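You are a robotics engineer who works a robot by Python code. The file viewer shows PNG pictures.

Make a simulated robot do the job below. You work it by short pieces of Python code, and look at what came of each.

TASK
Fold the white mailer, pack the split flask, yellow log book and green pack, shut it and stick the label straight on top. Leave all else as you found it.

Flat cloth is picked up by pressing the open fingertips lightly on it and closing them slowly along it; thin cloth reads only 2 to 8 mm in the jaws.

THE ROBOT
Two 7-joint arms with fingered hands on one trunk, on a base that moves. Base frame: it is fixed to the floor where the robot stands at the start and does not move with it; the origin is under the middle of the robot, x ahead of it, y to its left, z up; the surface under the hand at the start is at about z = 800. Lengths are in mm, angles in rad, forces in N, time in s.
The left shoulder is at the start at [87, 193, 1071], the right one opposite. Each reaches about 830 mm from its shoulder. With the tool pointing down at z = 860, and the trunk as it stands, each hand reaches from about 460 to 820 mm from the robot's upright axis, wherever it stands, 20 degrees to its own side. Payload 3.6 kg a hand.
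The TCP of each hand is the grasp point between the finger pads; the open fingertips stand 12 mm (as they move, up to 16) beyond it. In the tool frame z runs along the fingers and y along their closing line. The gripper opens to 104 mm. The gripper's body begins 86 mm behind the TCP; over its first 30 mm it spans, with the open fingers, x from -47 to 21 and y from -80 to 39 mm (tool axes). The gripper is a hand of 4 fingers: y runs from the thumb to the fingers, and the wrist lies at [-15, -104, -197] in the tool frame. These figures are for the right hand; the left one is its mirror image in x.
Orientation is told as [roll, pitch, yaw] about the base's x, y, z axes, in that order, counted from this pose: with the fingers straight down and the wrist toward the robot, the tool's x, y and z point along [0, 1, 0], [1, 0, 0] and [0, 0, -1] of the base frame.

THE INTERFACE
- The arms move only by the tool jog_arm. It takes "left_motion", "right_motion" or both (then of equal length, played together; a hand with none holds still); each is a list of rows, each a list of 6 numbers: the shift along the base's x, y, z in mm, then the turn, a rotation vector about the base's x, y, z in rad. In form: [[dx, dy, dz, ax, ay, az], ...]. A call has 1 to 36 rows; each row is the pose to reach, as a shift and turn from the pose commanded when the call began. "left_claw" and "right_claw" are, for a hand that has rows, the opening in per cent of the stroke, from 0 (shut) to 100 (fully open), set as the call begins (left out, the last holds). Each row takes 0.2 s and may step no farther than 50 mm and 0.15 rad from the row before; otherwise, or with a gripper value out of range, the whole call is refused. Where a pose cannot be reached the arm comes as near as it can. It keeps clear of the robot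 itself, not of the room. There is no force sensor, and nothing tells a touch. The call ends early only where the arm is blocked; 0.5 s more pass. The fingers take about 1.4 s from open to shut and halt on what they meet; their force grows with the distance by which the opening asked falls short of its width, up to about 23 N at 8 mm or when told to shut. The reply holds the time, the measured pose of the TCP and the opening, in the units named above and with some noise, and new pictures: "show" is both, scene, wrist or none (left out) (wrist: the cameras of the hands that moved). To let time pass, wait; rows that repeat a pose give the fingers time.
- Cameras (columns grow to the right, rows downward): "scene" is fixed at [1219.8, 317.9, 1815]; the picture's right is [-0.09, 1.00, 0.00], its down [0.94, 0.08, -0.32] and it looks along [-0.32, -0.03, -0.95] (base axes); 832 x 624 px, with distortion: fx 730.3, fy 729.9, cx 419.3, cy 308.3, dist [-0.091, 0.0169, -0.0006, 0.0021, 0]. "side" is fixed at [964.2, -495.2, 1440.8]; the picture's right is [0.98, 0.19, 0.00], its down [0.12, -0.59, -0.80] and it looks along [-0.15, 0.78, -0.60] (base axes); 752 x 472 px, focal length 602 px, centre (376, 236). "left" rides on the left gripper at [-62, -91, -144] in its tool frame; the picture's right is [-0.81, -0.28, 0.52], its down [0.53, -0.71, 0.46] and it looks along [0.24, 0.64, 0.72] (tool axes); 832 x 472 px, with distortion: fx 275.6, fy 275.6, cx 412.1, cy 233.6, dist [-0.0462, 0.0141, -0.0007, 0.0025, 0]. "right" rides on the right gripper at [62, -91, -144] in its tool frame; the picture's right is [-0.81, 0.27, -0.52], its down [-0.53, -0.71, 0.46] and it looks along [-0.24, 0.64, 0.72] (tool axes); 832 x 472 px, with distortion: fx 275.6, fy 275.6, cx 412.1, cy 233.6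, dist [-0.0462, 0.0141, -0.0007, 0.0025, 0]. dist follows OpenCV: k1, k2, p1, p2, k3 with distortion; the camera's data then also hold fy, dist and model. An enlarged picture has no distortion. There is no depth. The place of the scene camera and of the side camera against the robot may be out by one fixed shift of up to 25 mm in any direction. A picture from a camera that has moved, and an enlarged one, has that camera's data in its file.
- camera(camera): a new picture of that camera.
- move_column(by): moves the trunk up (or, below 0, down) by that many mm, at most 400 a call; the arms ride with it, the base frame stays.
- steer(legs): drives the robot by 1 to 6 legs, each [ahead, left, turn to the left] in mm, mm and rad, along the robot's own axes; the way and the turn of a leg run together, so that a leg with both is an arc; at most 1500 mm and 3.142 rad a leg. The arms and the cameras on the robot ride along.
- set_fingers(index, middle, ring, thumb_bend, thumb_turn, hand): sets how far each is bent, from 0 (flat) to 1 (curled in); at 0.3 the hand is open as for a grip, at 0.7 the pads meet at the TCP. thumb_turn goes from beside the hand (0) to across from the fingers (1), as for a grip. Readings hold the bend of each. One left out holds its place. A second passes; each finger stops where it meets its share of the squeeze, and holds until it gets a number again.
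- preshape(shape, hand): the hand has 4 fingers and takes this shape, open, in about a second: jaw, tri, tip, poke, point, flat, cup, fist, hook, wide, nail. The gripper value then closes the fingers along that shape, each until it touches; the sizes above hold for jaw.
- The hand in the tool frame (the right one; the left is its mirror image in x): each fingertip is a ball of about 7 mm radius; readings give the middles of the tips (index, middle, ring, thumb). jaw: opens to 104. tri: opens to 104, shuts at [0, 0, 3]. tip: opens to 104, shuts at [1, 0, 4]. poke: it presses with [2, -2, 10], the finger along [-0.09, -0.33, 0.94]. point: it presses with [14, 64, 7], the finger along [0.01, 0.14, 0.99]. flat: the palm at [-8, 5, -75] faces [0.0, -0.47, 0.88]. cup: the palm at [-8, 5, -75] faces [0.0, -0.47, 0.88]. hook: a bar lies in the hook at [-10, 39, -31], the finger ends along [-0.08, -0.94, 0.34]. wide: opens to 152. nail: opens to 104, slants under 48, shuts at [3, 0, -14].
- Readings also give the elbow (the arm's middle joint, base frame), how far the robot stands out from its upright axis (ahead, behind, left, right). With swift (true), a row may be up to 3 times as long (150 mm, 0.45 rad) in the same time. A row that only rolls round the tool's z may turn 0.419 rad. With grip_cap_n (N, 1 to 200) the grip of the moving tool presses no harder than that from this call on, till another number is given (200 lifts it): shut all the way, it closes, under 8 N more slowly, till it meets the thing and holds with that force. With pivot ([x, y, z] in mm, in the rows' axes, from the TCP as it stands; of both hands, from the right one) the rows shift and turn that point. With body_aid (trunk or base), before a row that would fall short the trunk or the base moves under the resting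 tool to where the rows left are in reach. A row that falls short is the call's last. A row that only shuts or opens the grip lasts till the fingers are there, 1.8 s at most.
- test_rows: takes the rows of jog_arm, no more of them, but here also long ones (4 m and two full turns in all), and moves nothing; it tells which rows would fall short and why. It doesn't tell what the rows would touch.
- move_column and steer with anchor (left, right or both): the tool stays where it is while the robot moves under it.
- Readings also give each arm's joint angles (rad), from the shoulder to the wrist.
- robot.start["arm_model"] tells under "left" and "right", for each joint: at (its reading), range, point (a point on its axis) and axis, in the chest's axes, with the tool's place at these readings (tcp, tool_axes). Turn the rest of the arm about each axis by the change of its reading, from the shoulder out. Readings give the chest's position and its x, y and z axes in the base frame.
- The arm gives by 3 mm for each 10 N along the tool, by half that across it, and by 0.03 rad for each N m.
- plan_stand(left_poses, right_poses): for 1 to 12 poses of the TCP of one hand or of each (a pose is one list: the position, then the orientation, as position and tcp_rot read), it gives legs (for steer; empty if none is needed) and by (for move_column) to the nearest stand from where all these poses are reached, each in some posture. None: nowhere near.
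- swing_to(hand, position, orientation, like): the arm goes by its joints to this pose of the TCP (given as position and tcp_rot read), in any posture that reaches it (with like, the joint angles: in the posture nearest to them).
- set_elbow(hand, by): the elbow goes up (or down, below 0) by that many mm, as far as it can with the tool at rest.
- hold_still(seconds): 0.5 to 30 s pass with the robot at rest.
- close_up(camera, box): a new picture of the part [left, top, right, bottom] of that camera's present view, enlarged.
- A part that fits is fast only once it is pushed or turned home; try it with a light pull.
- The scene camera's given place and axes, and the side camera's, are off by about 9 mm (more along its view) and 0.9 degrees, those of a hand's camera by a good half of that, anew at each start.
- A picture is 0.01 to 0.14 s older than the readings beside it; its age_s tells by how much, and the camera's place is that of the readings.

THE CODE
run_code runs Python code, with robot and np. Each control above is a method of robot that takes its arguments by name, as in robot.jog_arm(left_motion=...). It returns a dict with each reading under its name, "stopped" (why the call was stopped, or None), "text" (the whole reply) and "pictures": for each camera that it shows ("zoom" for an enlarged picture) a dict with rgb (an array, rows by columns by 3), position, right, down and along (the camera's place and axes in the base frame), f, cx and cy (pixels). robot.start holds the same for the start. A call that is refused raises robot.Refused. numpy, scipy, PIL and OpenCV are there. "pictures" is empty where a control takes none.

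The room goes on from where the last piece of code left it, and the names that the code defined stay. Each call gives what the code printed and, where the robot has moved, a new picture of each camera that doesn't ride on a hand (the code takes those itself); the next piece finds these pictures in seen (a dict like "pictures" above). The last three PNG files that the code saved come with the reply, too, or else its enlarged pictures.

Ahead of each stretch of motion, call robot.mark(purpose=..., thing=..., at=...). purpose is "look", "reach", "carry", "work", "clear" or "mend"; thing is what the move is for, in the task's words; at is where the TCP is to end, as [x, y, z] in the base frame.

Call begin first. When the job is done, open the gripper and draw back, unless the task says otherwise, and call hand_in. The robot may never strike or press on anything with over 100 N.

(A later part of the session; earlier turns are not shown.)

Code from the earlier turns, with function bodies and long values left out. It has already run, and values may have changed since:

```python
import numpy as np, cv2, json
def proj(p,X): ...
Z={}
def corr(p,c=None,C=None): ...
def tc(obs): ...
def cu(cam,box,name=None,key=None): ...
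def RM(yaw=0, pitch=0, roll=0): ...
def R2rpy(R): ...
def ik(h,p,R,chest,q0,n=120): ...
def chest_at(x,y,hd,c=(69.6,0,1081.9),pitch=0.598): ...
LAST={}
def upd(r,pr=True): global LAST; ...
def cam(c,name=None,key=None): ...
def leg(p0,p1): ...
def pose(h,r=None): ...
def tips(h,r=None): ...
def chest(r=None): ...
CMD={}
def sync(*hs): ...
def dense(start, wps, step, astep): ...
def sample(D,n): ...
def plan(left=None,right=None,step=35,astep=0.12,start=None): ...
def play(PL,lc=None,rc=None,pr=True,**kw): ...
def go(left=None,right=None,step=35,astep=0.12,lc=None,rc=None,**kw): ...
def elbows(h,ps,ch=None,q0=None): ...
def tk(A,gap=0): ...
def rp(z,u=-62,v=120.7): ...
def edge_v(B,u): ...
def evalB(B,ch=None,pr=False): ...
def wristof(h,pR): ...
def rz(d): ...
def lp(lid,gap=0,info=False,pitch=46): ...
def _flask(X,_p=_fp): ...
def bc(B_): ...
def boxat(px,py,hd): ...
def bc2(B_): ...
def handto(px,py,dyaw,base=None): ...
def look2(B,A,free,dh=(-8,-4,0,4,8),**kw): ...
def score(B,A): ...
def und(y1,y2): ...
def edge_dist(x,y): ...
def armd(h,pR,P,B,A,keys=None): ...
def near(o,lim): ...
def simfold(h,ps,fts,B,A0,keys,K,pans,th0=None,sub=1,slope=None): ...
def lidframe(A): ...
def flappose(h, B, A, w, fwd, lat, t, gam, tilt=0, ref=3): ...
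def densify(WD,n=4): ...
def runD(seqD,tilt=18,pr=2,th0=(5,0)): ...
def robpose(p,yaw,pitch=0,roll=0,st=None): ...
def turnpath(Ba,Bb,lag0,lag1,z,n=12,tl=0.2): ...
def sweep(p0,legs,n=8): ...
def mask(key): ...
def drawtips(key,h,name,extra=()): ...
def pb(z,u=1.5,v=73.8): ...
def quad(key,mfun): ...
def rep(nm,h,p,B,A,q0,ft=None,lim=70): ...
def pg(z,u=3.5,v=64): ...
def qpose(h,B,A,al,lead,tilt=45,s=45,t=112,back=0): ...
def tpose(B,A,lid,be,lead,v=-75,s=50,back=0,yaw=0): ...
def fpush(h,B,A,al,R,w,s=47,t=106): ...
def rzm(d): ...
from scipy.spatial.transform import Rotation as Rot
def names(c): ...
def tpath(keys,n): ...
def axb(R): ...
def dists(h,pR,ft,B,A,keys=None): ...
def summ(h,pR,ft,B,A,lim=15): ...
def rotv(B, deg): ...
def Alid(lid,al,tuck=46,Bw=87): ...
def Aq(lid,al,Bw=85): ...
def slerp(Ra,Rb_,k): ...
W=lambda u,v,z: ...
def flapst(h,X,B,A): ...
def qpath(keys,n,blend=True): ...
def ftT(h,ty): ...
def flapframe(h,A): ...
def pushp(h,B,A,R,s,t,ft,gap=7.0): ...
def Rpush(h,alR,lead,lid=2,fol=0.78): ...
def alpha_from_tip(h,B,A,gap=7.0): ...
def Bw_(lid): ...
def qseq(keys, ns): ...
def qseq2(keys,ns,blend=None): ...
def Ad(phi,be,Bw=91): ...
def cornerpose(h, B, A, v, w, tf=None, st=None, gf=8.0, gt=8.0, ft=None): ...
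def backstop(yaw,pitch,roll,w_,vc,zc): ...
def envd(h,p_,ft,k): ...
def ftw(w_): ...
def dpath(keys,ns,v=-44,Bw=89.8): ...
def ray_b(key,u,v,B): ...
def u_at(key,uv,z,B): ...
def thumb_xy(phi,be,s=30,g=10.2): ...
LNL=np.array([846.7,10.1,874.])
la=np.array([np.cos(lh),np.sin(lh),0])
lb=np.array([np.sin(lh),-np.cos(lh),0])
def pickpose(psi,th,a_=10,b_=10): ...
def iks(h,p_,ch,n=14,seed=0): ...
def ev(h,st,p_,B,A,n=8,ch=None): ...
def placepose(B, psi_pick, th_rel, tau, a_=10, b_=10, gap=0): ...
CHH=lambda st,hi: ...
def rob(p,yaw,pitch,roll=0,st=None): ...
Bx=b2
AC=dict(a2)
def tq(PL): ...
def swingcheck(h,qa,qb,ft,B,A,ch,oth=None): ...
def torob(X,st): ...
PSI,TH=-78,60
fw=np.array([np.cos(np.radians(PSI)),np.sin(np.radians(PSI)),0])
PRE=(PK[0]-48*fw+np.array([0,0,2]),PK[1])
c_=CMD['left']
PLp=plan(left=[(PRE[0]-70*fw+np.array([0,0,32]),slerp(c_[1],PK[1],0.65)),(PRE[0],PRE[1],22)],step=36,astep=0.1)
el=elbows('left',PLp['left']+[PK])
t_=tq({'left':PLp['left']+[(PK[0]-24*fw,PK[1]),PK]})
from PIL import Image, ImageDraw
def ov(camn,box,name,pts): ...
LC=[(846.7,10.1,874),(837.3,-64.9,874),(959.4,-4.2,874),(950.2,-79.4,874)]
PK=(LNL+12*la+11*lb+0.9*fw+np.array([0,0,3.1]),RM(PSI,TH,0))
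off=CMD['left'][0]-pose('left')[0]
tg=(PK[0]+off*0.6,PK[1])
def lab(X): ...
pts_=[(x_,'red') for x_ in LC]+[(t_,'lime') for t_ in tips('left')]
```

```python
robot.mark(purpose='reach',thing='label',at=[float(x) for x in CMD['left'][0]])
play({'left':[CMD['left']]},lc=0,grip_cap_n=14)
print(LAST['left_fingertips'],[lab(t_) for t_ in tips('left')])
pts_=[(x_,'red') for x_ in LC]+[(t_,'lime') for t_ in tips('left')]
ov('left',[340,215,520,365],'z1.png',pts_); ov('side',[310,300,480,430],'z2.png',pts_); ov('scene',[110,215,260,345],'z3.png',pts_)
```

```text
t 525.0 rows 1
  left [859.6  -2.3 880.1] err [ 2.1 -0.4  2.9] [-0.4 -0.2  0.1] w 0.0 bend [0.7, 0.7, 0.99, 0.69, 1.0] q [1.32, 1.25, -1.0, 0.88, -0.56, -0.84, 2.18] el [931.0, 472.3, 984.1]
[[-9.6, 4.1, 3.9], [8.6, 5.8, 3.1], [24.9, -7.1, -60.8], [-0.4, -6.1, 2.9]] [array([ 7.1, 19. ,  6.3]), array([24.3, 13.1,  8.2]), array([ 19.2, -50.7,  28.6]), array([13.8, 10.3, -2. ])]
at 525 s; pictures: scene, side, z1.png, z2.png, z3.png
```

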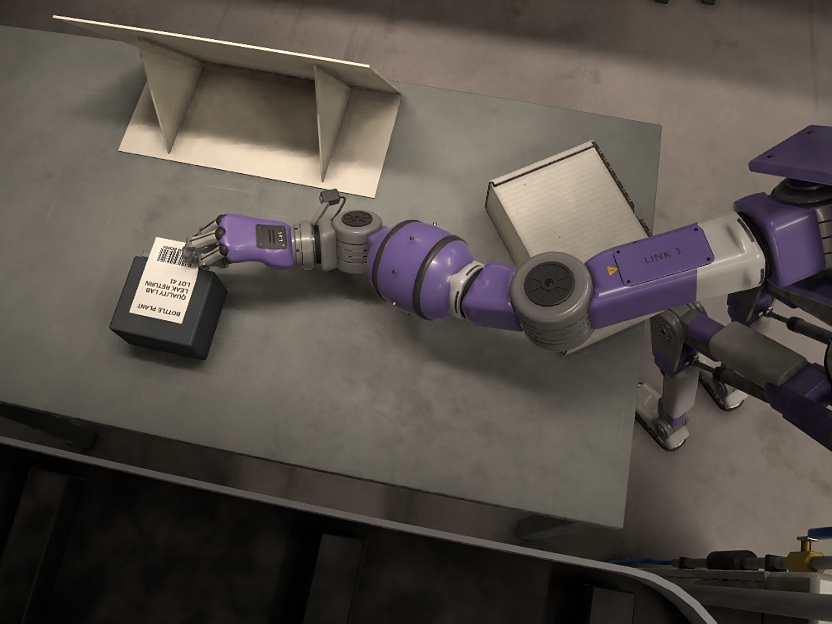

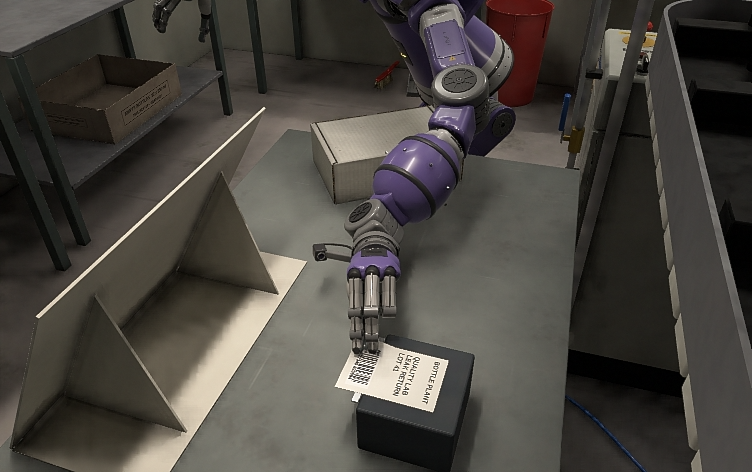

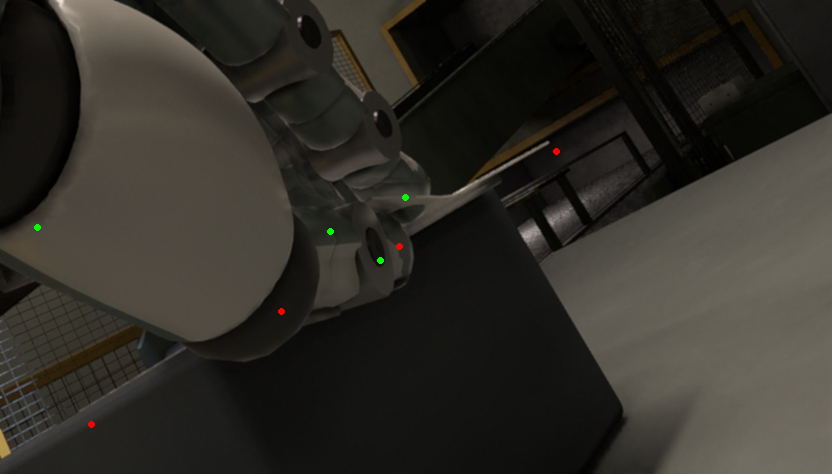

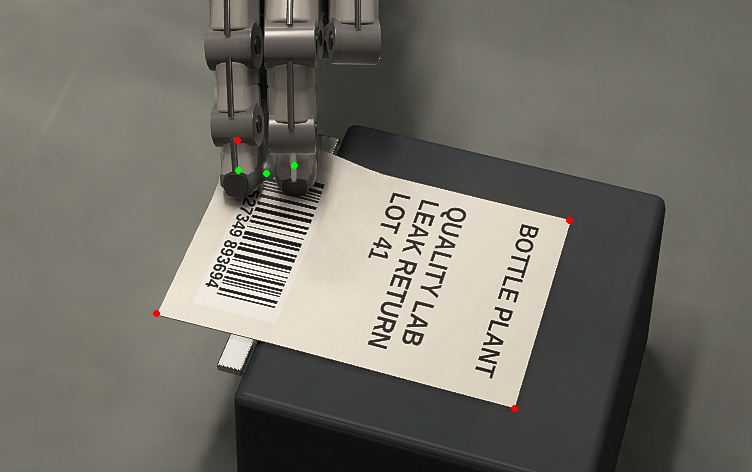

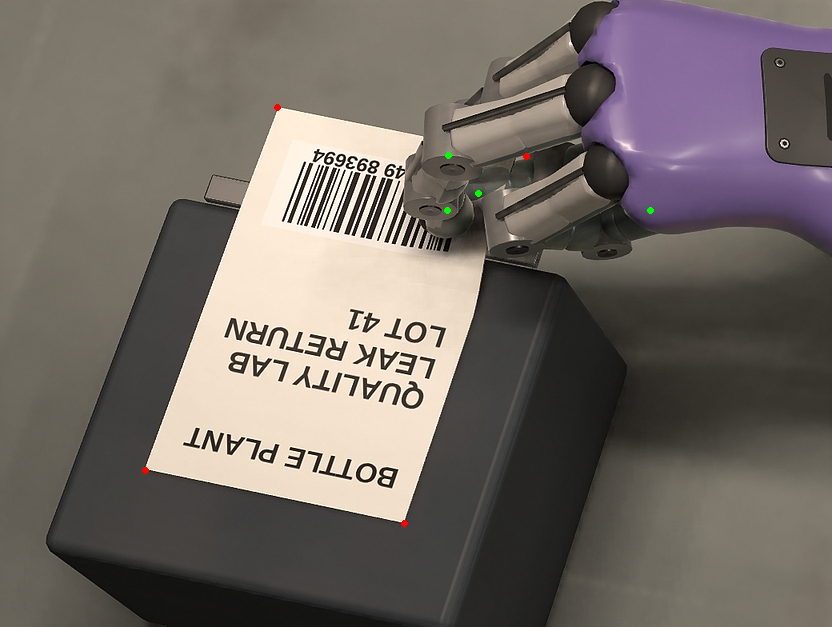

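```python
c0=CMD['left']
def peel(z_): return (c0[0]+np.array([0,0,z_])+la*0.30*z_+lb*0.06*z_,c0[1])
robot.mark(purpose='carry',thing='label',at=[float(x) for x in peel(90)[0]])
play({'left':[peel(z_) for z_ in (4,10,17,25,33,41,48)]})
print(LAST['left_fingertips'])
cam('left','z1.png','l1'); cu('side',[310,270,500,440],'z2.png','ld'); cu('scene',[90,200,270,365],'z3.png','ls')
```

```text
t 526.9 rows 7
  left [871.2  -5.6 924.7] err [-0.2  1.  -0.5] [-0.1 -0.2 -0. ] w 0.0 bend [0.7, 0.71, 1.0, 0.69, 1.0] q [1.35, 1.35, -0.96, 0.96, -0.47, -0.81, 2.07] el [948.3, 471.1, 1007.5]
[[-9.1, 2.2, 3.7], [9.3, 5.3, 2.7], [25.3, -5.4, -65.5], [-0.4, -6.1, 2.9]]
at 527 s; pictures: scene, side, z1.png, z2.png, z3.png
```

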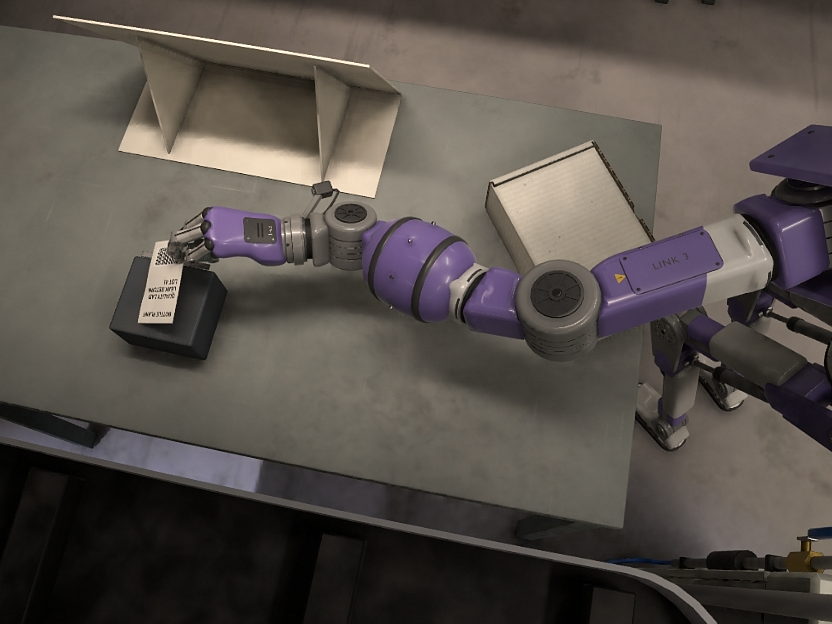

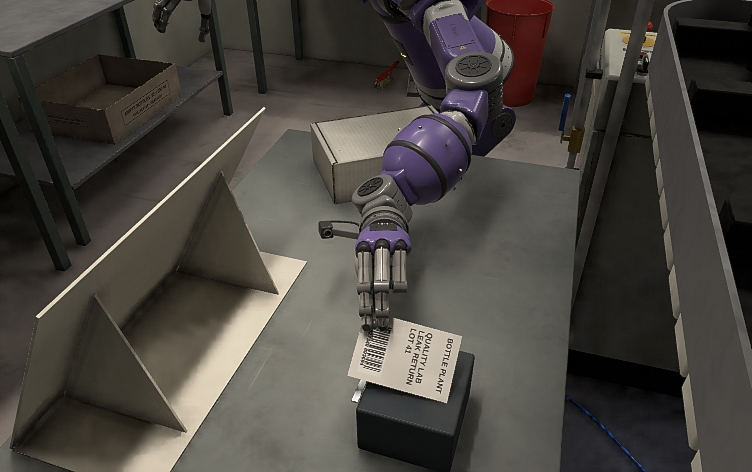

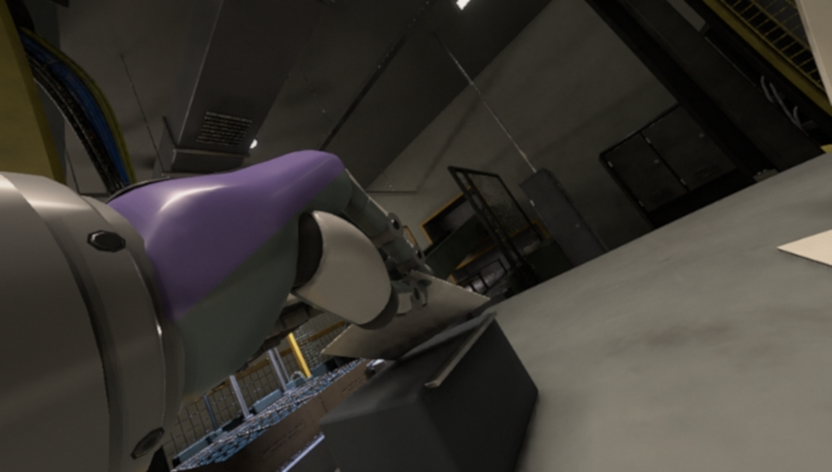

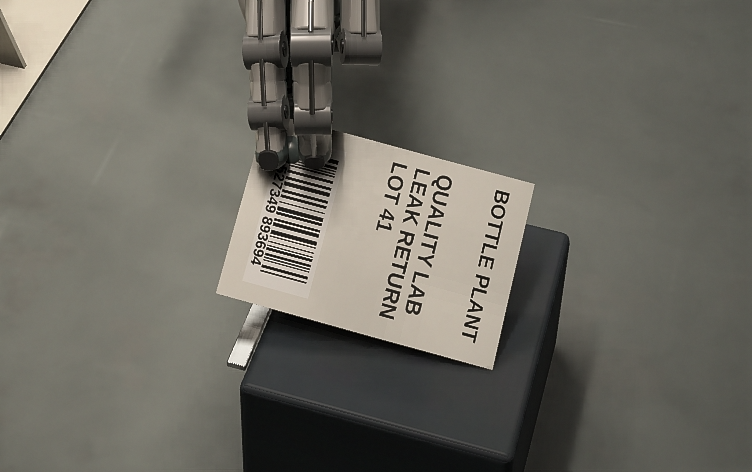

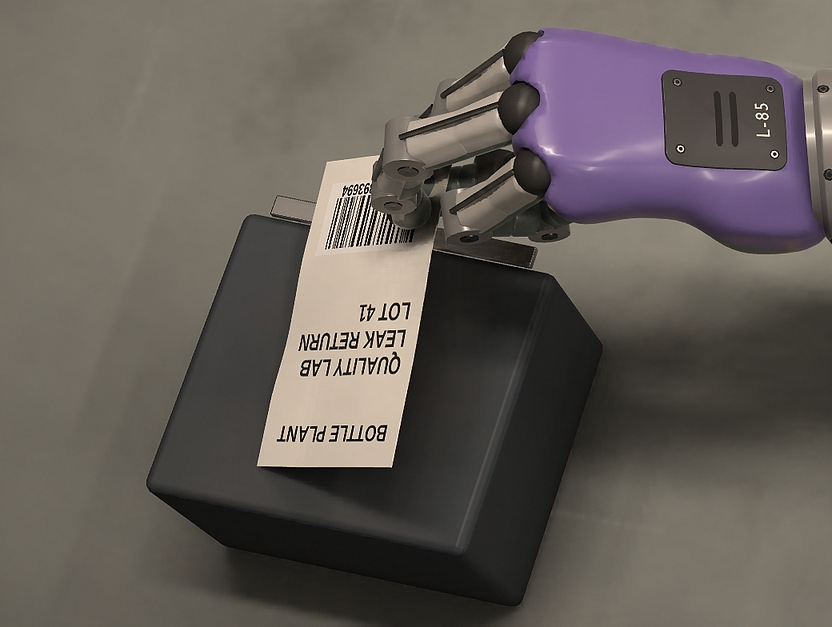

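```python
for nm,us,ud in (('nr',(327,161),(216,293)),('fr',(257,466),(493,369)),('fl',(391,467),(534,184))):
    X,e=tc([('ls',*us),('ld',*ud)]); print(nm,np.round(X,1),np.round(e,1),lab(X),(pose('left')[1].T@(X-pose('left')[0])).round(1))
```

```text
nr [850.6 -57.9 887.2] [0.3 0.3] [12.4 67.  11.8] [-31.2  -9.1  59.3]
fr [963.5 -64.6 874.5] [0.1 0.1] [125.3  59.5  -0.9] [77.9 -5.4 91.7]
fl [971.5  -1.6 914.9] [0.1 0.1] [125.3  -4.   39.5] [98.9 -0.3 19.6]
at 527 s; pictures: none, as the robot has not moved
```

```python
pT,RT=pose('left')
LABT={'nr':np.array([-31.2,-9.1,59.3]),'fr':np.array([77.9,-5.4,91.7]),'fl':np.array([98.9,-0.3,19.6])}
def labframe(L_):
    xa=L_['fr']-L_['nr']; xa/=np.linalg.norm(xa); y_=L_['fl']-L_['fr']; y_-=xa*(y_@xa); y_/=np.linalg.norm(y_)
    return (L_['fr']+L_['nr'])/2,np.stack([xa,y_,np.cross(xa,y_)],1)
def place_from(L_,B,tau,gap,uc=-1,vc=-18,zl=83.0):
    o_,F_=labframe(L_)
    Rw=rzm(B.hd)@Rot.from_rotvec([np.radians(tau),0,0]).as_matrix()
    R_=Rw@F_.T
    return (B.w(uc,vc-38,zl+gap)-R_@o_,R_)
ftT_=np.array(LAST['left_fingertips'])
p3s=(790,1180,np.radians(-112)); ch3=chest_at(790,1180,-112,(74,0,1076.2),0.603)
for tau in (25,32,38):
    PP=place_from(LABT,Bx,tau,0); print(tau,Bx.b(PP[0]).round(),np.degrees(R2rpy(PP[1])).round(),summ('left',PP,ftT_,Bx,AC,25),ev('left',None,PP,Bx,AC,5,ch3))
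LA=(np.array([830.,280.,995.]),rzm(-24)@CMD['left'][1])
c_=CMD['left']
PLc=plan(left=[(c_[0]+np.array([0,12,38]),c_[1],14),LA],step=34,astep=0.07); print(len(PLc['left']),tq(PLc))
el=elbows('left',PLc['left']); q=el[-1][1]; print(el[-1])
p2s=tuple(LAST['robot x, y, heading']); lg=[leg(p2s,p3s)]; print(lg)
for st in sweep(p2s,lg,5):
    ch=chest_at(st[0],st[1],np.degrees(st[2]),(74,0,1076.2),0.603)
    q,e,an,P=ik('left',*LA,ch,q); print(np.round([st[0],st[1],np.degrees(st[2])]),round(e),round(np.linalg.norm(wristof('left',LA)-P[1])),q.round(1),P[3].round(),near(armd('left',LA,P,Bx,AC),90))
```

```text
25 [-45.   2. 115.] [  12.  -69. -146.] F:thumb1 18; F:flange 1; eFL:flange -1; lid:index_tip 23; lid:thumb1 14; lid:flange 3; tuck:thumb1 16; tuck:flange 7; dL:thumb1 22; dL:flange 4; oL:flange -7; bL:flange -7; iL:flange -4 ('d 362', ([1165.0, 891.0, 899.0], 96, 570, [0.7, 1.0, -0.3, 2.0, -1.7, -0.3, 2.5]), ([1156.0, 802.0, 1062.0], 91, 549, [2.3, 1.2, -2.4, 2.0, -1.3, -1.0, 2.6]))
32 [-45.  -2. 122.] [  13.  -62. -148.] F:flange 18; eFL:flange 18; lid:thumb_tip 23; lid:flange 19; tuck:flange 22; dL:flange 20; oL:flange 14; bL:flange 14; iL:flange 14 ('d 348', ([1179.0, 867.0, 948.0], 100, 558, [0.8, 1.2, -0.5, 2.1, -1.1, -0.3, 2.1]), ([1167.0, 814.0, 1067.0], 102, 544, [2.4, 1.3, -2.3, 2.1, -1.2, -0.8, 2.5]))
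38 [-45.  -6. 127.] [  14.  -56. -148.]  ('d 340', ([1182.0, 852.0, 978.0], 107, 546, [1.1, 1.3, -0.7, 2.1, -0.7, -0.3, 1.8]), ([1172.0, 819.0, 1072.0], 112, 538, [2.4, 1.3, -2.3, 2.1, -1.0, -0.6, 2.3]))
12 every row is in reach
(array([1080.5,  612.2, 1188. ]), array([ 1.4,  2.2, -1.4,  2.4, -0.6, -1.2,  2.4]), np.float64(0.002092400234018139))
[[-168.68744149597887, -131.81841317718755, 0.5492312377663509]]
[ 800. 1010. -137.] 0 320 [ 1.2  2.  -1.1  2.2 -0.5 -1.1  2.3] [1100.  623. 1157.] {'hood': 70}
[ 805. 1053. -131.] 0 369 [ 1.1  1.7 -0.8  2.  -0.4 -1.   2. ] [1120.  647. 1093.] {'bL': 88, 'iL': 88, 'hood': 52}
[ 804. 1096. -125.] 0 422 [ 1.2  1.3 -0.6  1.8 -0.3 -0.8  1.6] [1112.  682.  993.] {'B': 68, 'eBL': 70, 'lid': 69, 'dL': 69, 'oL': 64, 'bL': 64, 'iL': 64, 'hood': 74, 'pipes': 80}
[ 800. 1138. -118.] 0 478 [ 1.4  1.  -0.7  1.5 -0.3 -0.6  1.4] [1075.  714.  957.] {'eFL': 76, 'B': 60, 'eBL': 59, 'lid': 57, 'dL': 57, 'oL': 52, 'bL': 52, 'iL': 52}
[ 790. 1180. -112.] 0 535 [ 1.6  0.7 -0.8  1.2 -0.4 -0.4  1.3] [1029.  745.  958.] {'F': 88, 'eFL': 65, 'B': 65, 'eBL': 59, 'lid': 55, 'dL': 55, 'oL': 51, 'bL': 50, 'iL': 50}
at 527 s; pictures: scene, side
```

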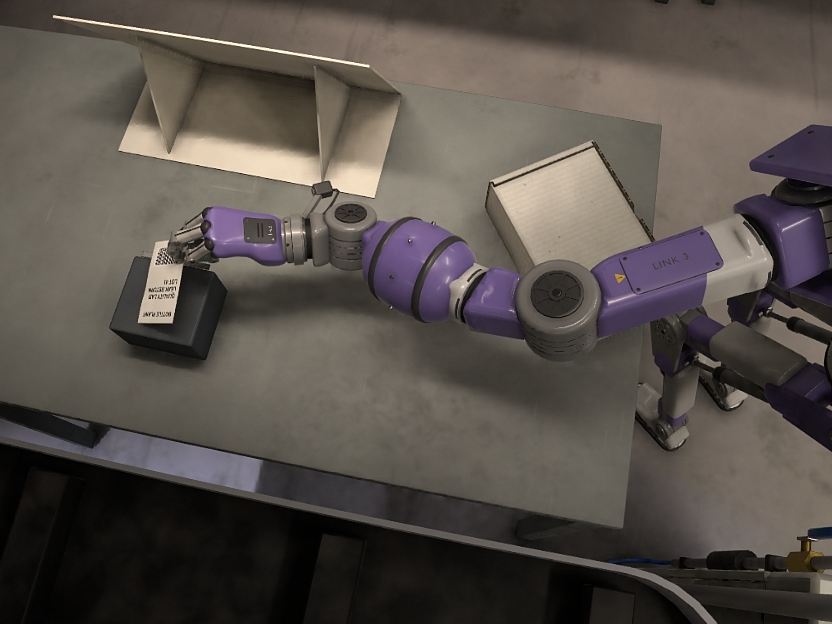

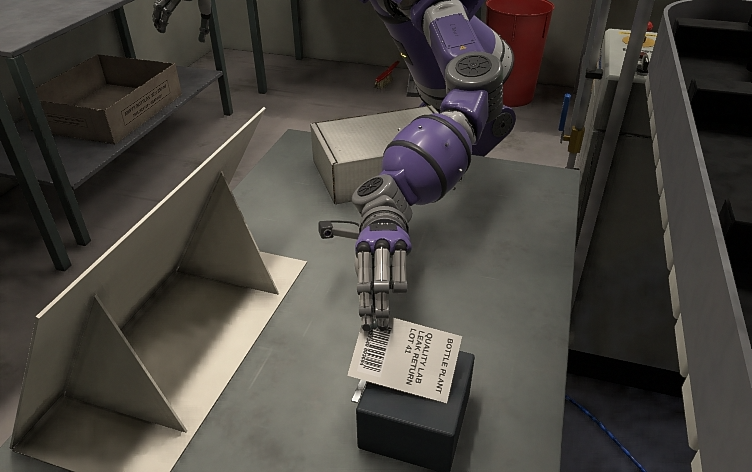

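```python
PP=place_from(LABT,Bx,32,0)
LA=(np.array([825.,285.,1000.]),rzm(-20)@CMD['left'][1])
PLc=plan(left=[(c_[0]+np.array([0,12,38]),c_[1],14),LA],step=34,astep=0.07)
qA=elbows('left',PLc['left'])[-1]; print(qA)
for stand in [(600,1140,-100),(540,1120,-92),(560,1080,-100)]:
    p3s=(stand[0],stand[1],np.radians(stand[2])); lg=[leg(p2s,p3s)]; q=qA[1]; print('STAND',stand,np.round(lg,2))
    for st in sweep(p2s,lg,5):
        ch=chest_at(st[0],st[1],np.degrees(st[2]),(74,0,1076.2),0.603)
        q,e,an,P=ik('left',*LA,ch,q); print('  ',np.round([st[0],st[1],np.degrees(st[2])]),round(edge_dist(st[0],st[1])),round(e),round(np.linalg.norm(wristof('left',LA)-P[1])),P[3].round(),{k:v for k,v in near(armd('left',LA,P,Bx,AC),130).items() if k in('lid','oL','hood','pipes')})
    for p_ in sample(dense(LA,[(PP[0]+[0,0,60],PP[1]),PP],30,0.1),5):
        q,e,an,P=ik('left',*p_,ch,q); print('     ',p_[0].round(),round(e),q.round(1),P[3].round(),{k:v for k,v in near(armd('left',p_,P,Bx,AC),130).items() if k in('lid','oL','hood','pipes','table')})
```

```text
(array([1074.3,  602.7, 1188.7]), array([ 1.3,  2.2, -1.4,  2.4, -0.5, -1.3,  2.3]), np.float64(0.0019200404181634412))
STAND (600, 1140, -100) [[ -46.4 -258.8    0.8]]
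   [ 764. 1014. -135.] 368 0 317 [1080.  638. 1156.] {'lid': 106, 'oL': 107, 'hood': 92}
   [ 731. 1054. -126.] 405 0 371 [1082.  680. 1098.] {'lid': 95, 'oL': 96, 'hood': 100, 'pipes': 106}
   [ 692. 1090. -117.] 436 0 424 [1058.  724. 1008.] {'lid': 71, 'oL': 69, 'pipes': 106}
   [ 648. 1118. -109.] 460 0 476 [1008.  756.  970.] {'lid': 58, 'oL': 55}
   [ 600. 1140. -100.] 476 0 526 [953. 779. 969.] {'lid': 54, 'oL': 51}
      [811. 352. 996.] 0 [ 1.5  1.  -0.7  1.5 -0.2 -0.2  1.4] [1000.  826.  964.] {'lid': 64, 'oL': 58, 'pipes': 125}
      [798. 419. 992.] 0 [ 1.2  1.1 -0.5  1.7 -0.3 -0.1  1.5] [1031.  873.  959.] {'lid': 81, 'oL': 74, 'pipes': 86}
      [784. 486. 988.] 0 [ 0.8  1.2 -0.2  1.9 -0.3  0.1  1.5] [1049.  918.  954.] {'lid': 101, 'oL': 91, 'pipes': 71}
      [770. 553. 984.] 0 [ 0.4  1.2  0.2  2.  -0.3  0.3  1.4] [1060.  961.  951.] {'lid': 127, 'oL': 115, 'pipes': 76}
      [769. 561. 924.] 0 [ 0.4  1.   0.1  2.  -0.3  0.4  1.3] [1042.  976.  909.] {'lid': 106, 'oL': 92, 'pipes': 86}
STAND (540, 1120, -92) [[ -17.8 -302.7    0.9]]
   [ 753. 1016. -133.] 369 0 322 [1078.  645. 1152.] {'lid': 105, 'oL': 107, 'hood': 94, 'pipes': 128}
   [ 708. 1056. -123.] 404 0 380 [1075.  694. 1084.] {'lid': 93, 'oL': 92, 'hood': 111, 'pipes': 105}
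   [ 656. 1088. -113.] 430 0 436 [1038.  740.  993.] {'lid': 66, 'oL': 64, 'pipes': 120}
   [ 599. 1109. -102.] 445 0 491 [979. 769. 969.] {'lid': 56, 'oL': 53}
   [ 540. 1120.  -92.] 453 0 542 [917. 788. 977.] {'lid': 55, 'oL': 54}
      [811. 352. 996.] 0 [ 1.6  1.  -0.9  1.4 -0.2 -0.   1.3] [964. 839. 969.] {'lid': 62, 'oL': 57}
      [798. 419. 992.] 0 [ 1.4  1.1 -0.7  1.6 -0.2  0.1  1.4] [993. 888. 964.] {'lid': 79, 'oL': 72, 'pipes': 123}
      [784. 486. 988.] 0 [ 1.1  1.2 -0.4  1.8 -0.1  0.2  1.3] [1012.  934.  965.] {'lid': 100, 'oL': 90, 'pipes': 111}
      [770. 553. 984.] 0 [ 0.7  1.3 -0.1  1.9  0.   0.4  1.2] [1026.  976.  977.] {'lid': 127, 'oL': 115, 'pipes': 114}
      [769. 561. 924.] 0 [ 0.6  1.2 -0.1  1.9 -0.   0.5  1.1] [1014.  985.  941.] {'lid': 105, 'oL': 91, 'pipes': 126}
STAND (560, 1080, -100) [[  27.4 -261.3    0.8]]
   [ 753. 1005. -135.] 357 0 310 [1074.  640. 1163.] {'lid': 107, 'oL': 109, 'hood': 99}
   [ 709. 1034. -126.] 382 0 354 [1069.  679. 1125.] {'lid': 100, 'oL': 102, 'hood': 111, 'pipes': 117}
   [ 662. 1057. -117.] 400 0 397 [1056.  720. 1061.] {'lid': 87, 'oL': 85, 'pipes': 114}
   [ 612. 1072. -109.] 410 0 438 [1018.  753.  997.] {'lid': 67, 'oL': 65}
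   [ 560. 1080. -100.] 413 0 478 [971. 773. 976.] {'lid': 59, 'oL': 55}
      [811. 352. 996.] 0 [ 1.1  1.2 -0.5  1.7 -0.4 -0.2  1.7] [1004.  826.  976.] {'lid': 68, 'oL': 62, 'pipes': 121}
      [798. 419. 992.] 0 [ 0.6  1.2  0.   1.9 -0.6 -0.   1.8] [1019.  879.  961.] {'lid': 81, 'oL': 73, 'pipes': 98}
      [784. 486. 988.] 0 [ 0.2  1.1  0.4  2.  -0.6  0.2  1.7] [1020.  928.  940.] {'lid': 97, 'oL': 87, 'pipes': 101}
      [770. 553. 984.] 0 [ 0.   1.   0.7  2.1 -0.6  0.4  1.7] [1012.  973.  921.] {'lid': 120, 'oL': 108, 'pipes': 113}
      [769. 561. 924.] 0 [ 0.1  0.8  0.5  2.1 -0.6  0.6  1.6] [986. 988. 882.] {'lid': 100, 'oL': 86, 'pipes': 125}
at 527 s; pictures: none, as the robot has not moved
```

```python
p3s=(505,1102,np.radians(-88)); lg=[leg(p2s,p3s)]; print(lg)
robot.mark(purpose='carry',thing='label',at=[float(x) for x in PP[0]])
play(PLc)
print(LAST['left_fingertips'])
r=robot.steer(legs=[[float(x) for x in l_] for l_ in lg],anchor='left'); upd(r); sync()
print(r['stopped'],r['robot x, y, heading'],r['left_fingertips'])
cam('left','z1.png','l1')
```

```text
[[4.172877820224918, -328.2241389590382, 0.9681102582449901]]
t 529.8 rows 12
  left [825.7 283.9 998.5] err [ 0.7 -1.1 -1.5] [-0.3 -0.   0. ] w 0.0 bend [0.7, 0.71, 1.0, 0.7, 1.0] q [1.32, 2.2, -1.35, 2.43, -0.47, -1.3, 2.34] el [1070.8, 603.2, 1189.8]
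[[-8.1, 2.3, 4.0], [9.9, 3.9, 4.2], [25.1, -4.0, -65.0], [-0.4, -6.1, 2.9]]
t 538.2 stopped None
  left [821.9, 283.3, 997.7] [0.3, -60.0, -98.2] w 0.0 q [1.77, 0.73, -0.97, 1.06, -0.36, -0.05, 1.5] el [895.7, 787.7, 981.2]
  right [347.1, 573.5, 955.7] [-0.3, -24.9, -78.4] w 81.5 q [1.54, 1.07, -0.74, 2.43, 0.66, -1.35, 0.98] el [51.1, 855.6, 983.2]
None [502.9, 1102.8, -1.542] [[-7.7, 1.9, 3.7], [8.3, 5.2, 3.6], [25.1, -4.0, -65.0], [0.2, -7.2, 2.0]]
at 538 s; pictures: scene, side, z1.png
```

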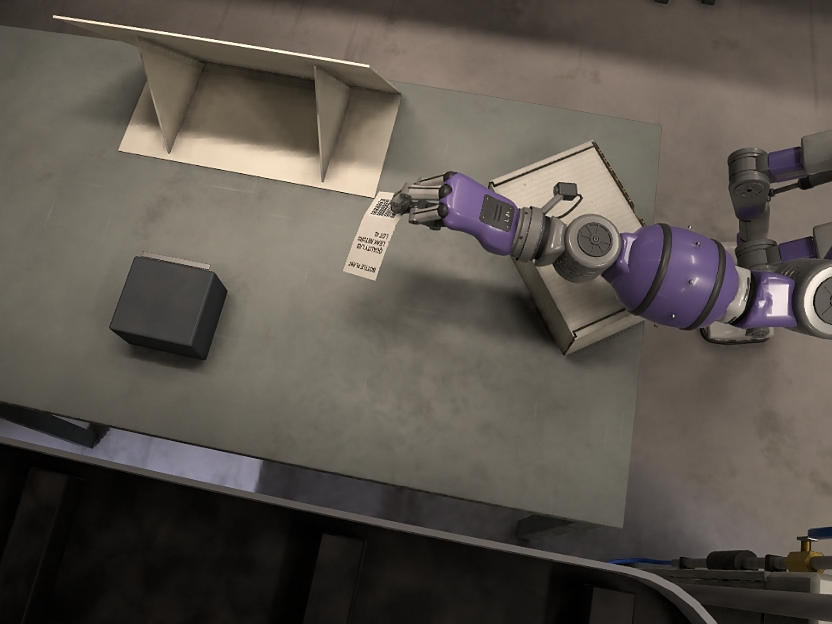

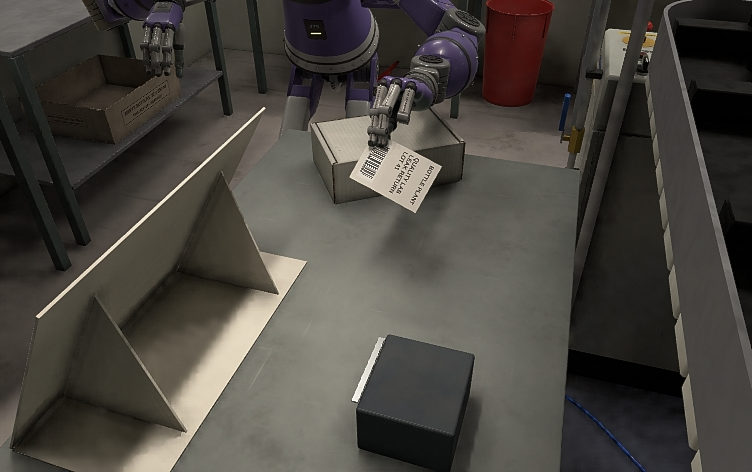

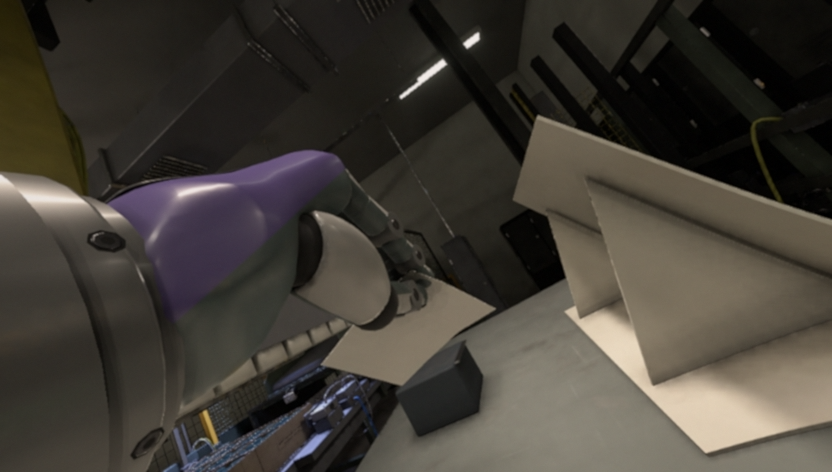

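```python
cu('scene',[320,180,450,290],'z1.png','ls'); cu('side',[335,125,455,220],'z2.png','ld')
```

```text
at 538 s; pictures: z1.png, z2.png
```

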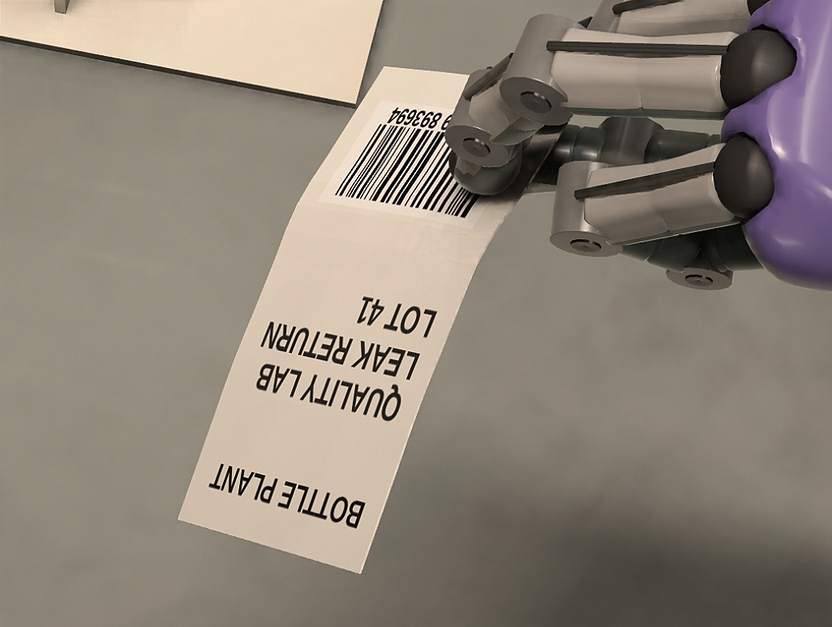

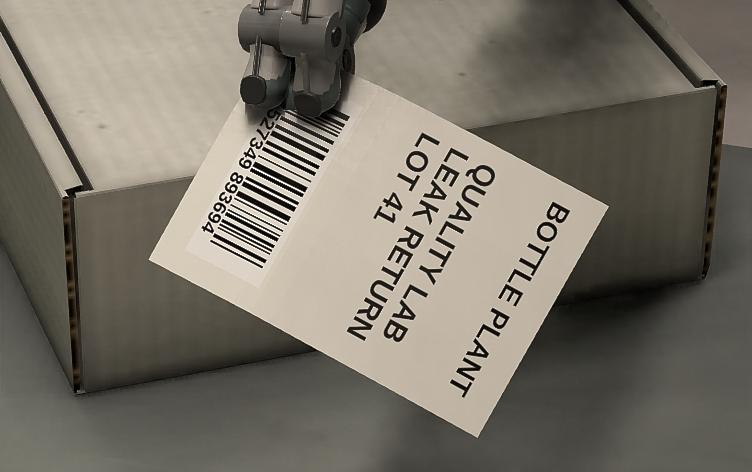

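```python
pT,RT=pose('left'); LABT={}
for nm,us,ud in (('nr',(385,67),(149,259)),('fr',(178,519),(478,437)),('fl',(360,573),(609,206)),('kr',(301,200),(255,318)),('kl',(478,263),(420,107))):
    X,e=tc([('ls',*us),('ld',*ud)]); LABT[nm]=RT.T@(X-pT); print(nm,np.round(X,1),np.round(e,1),LABT[nm].round(1))
print([round(np.linalg.norm(LABT[a_]-LABT[b_]),1) for a_,b_ in (('nr','fr'),('fr','fl'),('nr','kr'),('kr','fr'),('kr','kl'),('kl','fl'))])
chN=chest(); ftT_=np.array(LAST['left_fingertips'])
for tau in (25,32,40):
    PP=place_from(LABT,Bx,tau,0); print(tau,Bx.b(PP[0]).round(),np.degrees(R2rpy(PP[1])).round(),summ('left',PP,ftT_,Bx,AC,25),{k:Bx.b(PP[0]+PP[1]@v).round(1).tolist() for k,v in LABT.items()})
    q,e,an,P=ik('left',*PP,chN,np.array(LAST['left_joint angles'])); print('   ',round(e),q.round(1),P[3].round(),near(armd('left',PP,P,Bx,AC),120))
```

```text
nr [785.1 247.7 953.6] [0.4 0.4] [-31.7 -18.   56.9]
fr [888.6 210.2 928.8] [0.5 0.5] [ 76.  -28.3  89.3]
fl [917.7 257.2 980.5] [0.7 0.7] [98.5 -8.8 19.7]
kr [818.7 231.6 948.1] [1.9 1.9] [  3.8 -17.2  69.6]
kl [856.8 276.3 998. ] [4.4 4.4] [35.5  1.3  1.8]
[np.float64(112.9), np.float64(75.7), np.float64(37.7), np.float64(75.7), np.float64(77.1), np.float64(66.2)]
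25 [-45.   3. 113.] [  44.  -79. -179.] F:thumb1 1; F:palm -13; eFL:thumb1 16; eFL:flange -16; lid:index_tip 21; lid:ring2 19; lid:thumb1 -7; lid:palm -19; tuck:thumb1 -3; tuck:palm -17; dL:thumb1 7; dL:palm -17; oL:thumb1 22; oL:flange -23; bL:thumb1 15; bL:flange -22; iL:thumb1 15; iL:flange -17 {'nr': [-57.5, -56.0, 83.0], 'fr': [55.5, -56.0, 83.0], 'fl': [55.2, 12.6, 115.0], 'kr': [-20.0, -58.6, 86.8], 'kl': [-10.9, 10.9, 118.8]}
    0 [ 0.7  0.7  0.   1.6 -0.3  1.   1.2] [908. 980. 834.] {'base': 76, 'F': 71, 'eFL': 71, 'lid': 86, 'tuck': 83, 'dL': 86, 'oL': 66, 'bL': 74, 'iL': 74, 'table': 81}
32 [-45.  -1. 120.] [  33.  -72. -169.] F:thumb1 15; F:flange -3; eFL:flange -8; lid:thumb1 9; lid:flange -4; tuck:thumb1 12; tuck:palm 2; dL:thumb1 20; dL:flange -3; oL:flange -15; bL:flange -15; iL:flange -12 {'nr': [-57.5, -56.0, 83.0], 'fr': [55.5, -56.0, 83.0], 'fl': [55.2, 8.2, 123.1], 'kr': [-20.0, -59.1, 86.5], 'kl': [-10.9, 6.1, 126.7]}
    0 [ 0.7  0.9 -0.   1.7 -0.3  0.9  1.2] [936. 983. 863.] {'base': 95, 'F': 77, 'eFL': 77, 'lid': 86, 'tuck': 89, 'dL': 89, 'oL': 71, 'bL': 72, 'iL': 78, 'table': 97}
40 [-45.  -6. 127.] [  28.  -64. -164.] F:flange 15; eFL:flange 13; lid:thumb2 24; lid:flange 14; tuck:flange 18; dL:flange 14; oL:flange 8; bL:flange 8; iL:flange 8 {'nr': [-57.5, -56.0, 83.0], 'fr': [55.5, -56.0, 83.0], 'fl': [55.2, 2.0, 131.6], 'kr': [-20.0, -59.5, 86.0], 'kl': [-10.9, -0.6, 134.9]}
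    0 [ 0.7  1.  -0.1  1.7 -0.3  0.7  1.2] [965. 982. 905.] {'F': 82, 'eFL': 83, 'lid': 90, 'tuck': 94, 'dL': 93, 'oL': 76, 'bL': 77, 'iL': 83}
at 538 s; pictures: none, as the robot has not moved
```

```python
robot.mark(purpose='reach',thing='label (to press it on)',at=[float(x) for x in Bx.w(-80,-60,110)])
r=robot.preshape(shape='flat',hand='right'); upd(r); print(r['right_fingertips'],r['right_bend'],r['right_gripper_width'])
cam('right','z1.png','r1')
```

```text
t 539.1 stopped None
  left [821.7, 283.3, 997.8] [0.3, -60.0, -98.2] w 0.0 q [1.77, 0.73, -0.97, 1.06, -0.36, -0.05, 1.5] el [895.7, 787.7, 981.2]
  right [346.9, 573.5, 955.7] [-0.2, -24.9, -78.4] w 96.1 q [1.54, 1.07, -0.74, 2.43, 0.66, -1.35, 0.98] el [51.1, 855.6, 983.2]
[[10.5, 93.3, -21.3], [-10.8, 102.0, -14.5], [-32.5, 93.9, -20.0], [46.3, 51.9, -44.5]] [0.04, 0.03, 0.03, 0.34, 0.19] 96.1
at 539 s; pictures: scene, side, z1.png
```

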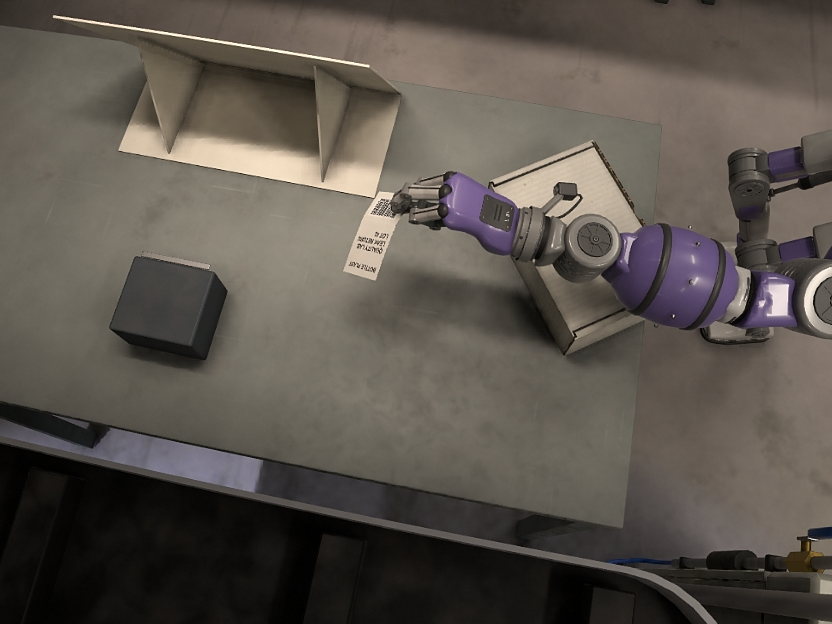

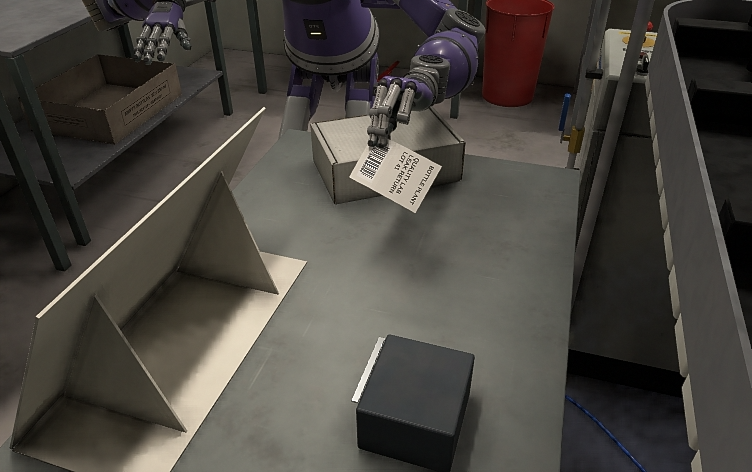

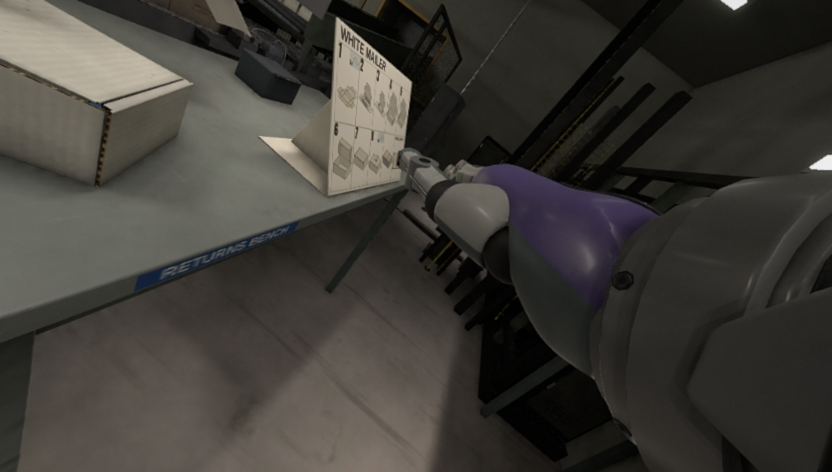

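```python
sync()
print(LABT)
r=robot.camera(camera='scene'); 
from PIL import Image
Image.fromarray(r['pictures']['scene']['rgb']).save('scene.png')
r=robot.camera(camera='side'); Image.fromarray(r['pictures']['side']['rgb']).save('side.png')
r=robot.camera(camera='left'); Image.fromarray(r['pictures']['left']['rgb']).save('left.png')
```

```text
{'nr': array([-31.7, -18. ,  56.9]), 'fr': array([ 76. , -28.3,  89.3]), 'fl': array([98.5, -8.8, 19.7]), 'kr': array([  3.8, -17.2,  69.6]), 'kl': array([35.5,  1.3,  1.8])}
at 539 s; pictures: scene.png, side.png, left.png
```

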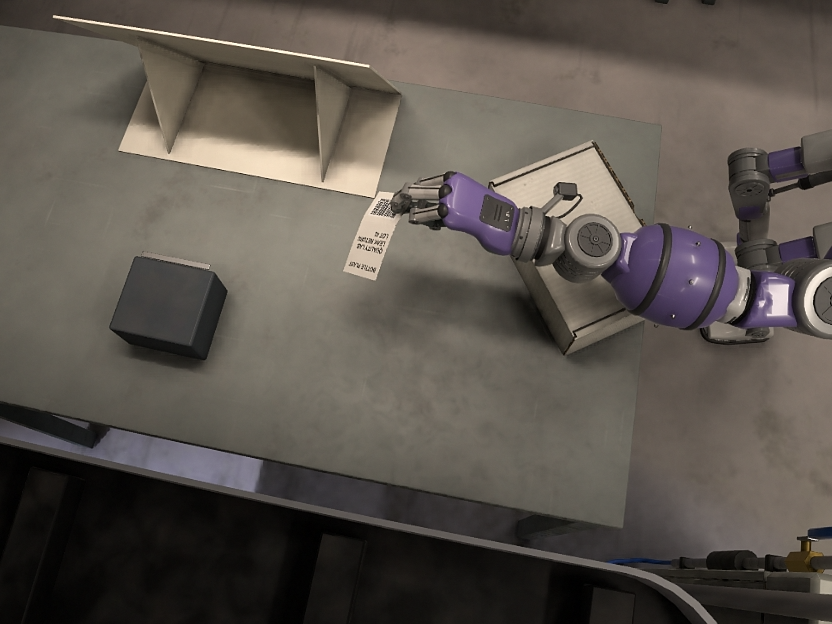

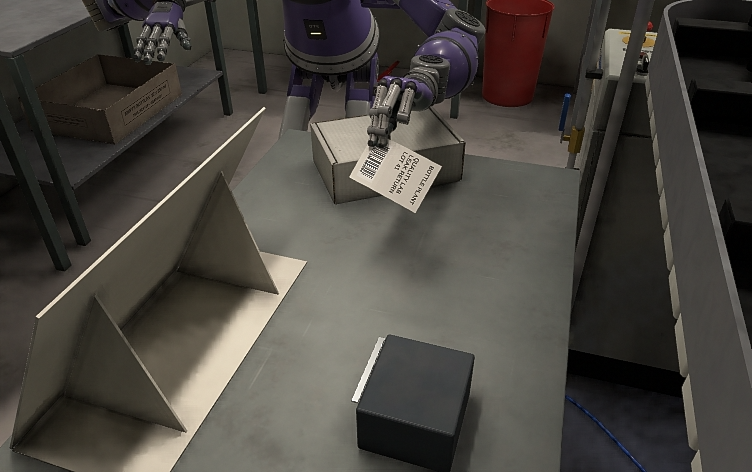

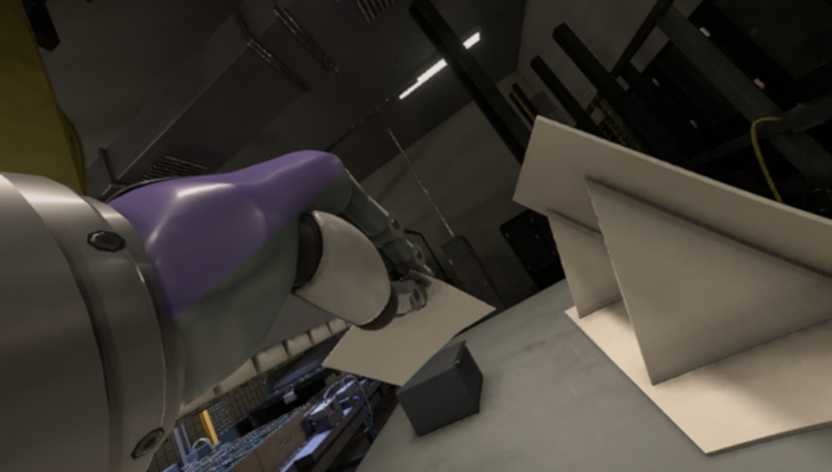

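```python
print(AC)
print(list(LAST.keys()))
print(tips('left'), tips('right'))
print(LAST['left_gripper_width'], LAST['left_bend'], LAST['right_bend'])
```

```text
{'F': 87.0134809805872, 'eFL': 90, 'B': 91.86576972441054, 'eBL': 90, 'eBR': 90, 'eFR': 90, 'lid': 87.75654545566712, 'dL': 87.5, 'dR': 87.5, 'tuck': 88, 'oL': 87.18528251520216, 'iL': 180, 'bL': 76, 'oR': 89.81039422052584, 'iR': 179.8183077687497, 'bR': 80}
['stopped', 'text', 'time', 'left_position', 'left_tcp_rot', 'left_gripper_width', 'left_shape', 'left_bend', 'left_fingertips', 'left_joint angles', 'left_elbow', 'right_position', 'right_tcp_rot', 'right_gripper_width', 'right_shape', 'right_bend', 'right_fingertips', 'right_joint angles', 'right_elbow', 'trunk travel left (down, up)', 'robot x, y, heading', 'stands out', 'chest position', 'chest axes', 'pictures']
[[ 813.5  280.2  997.6]
 [ 829.1  276.5 1000.5]
 [ 854.5  337.6 1026.9]
 [ 822.2  285.1  990.6]] [[ 372.5  501.5 1014.2]
 [ 353.8  486.7 1011.8]
 [ 330.6  491.8 1013.4]
 [ 398.2  555.  1017.7]]
0.0 [0.71, 0.71, 1.0, 0.69, 1.0] [0.04, 0.03, 0.03, 0.34, 0.19]
at 539 s; pictures: none, as the robot has not moved
```

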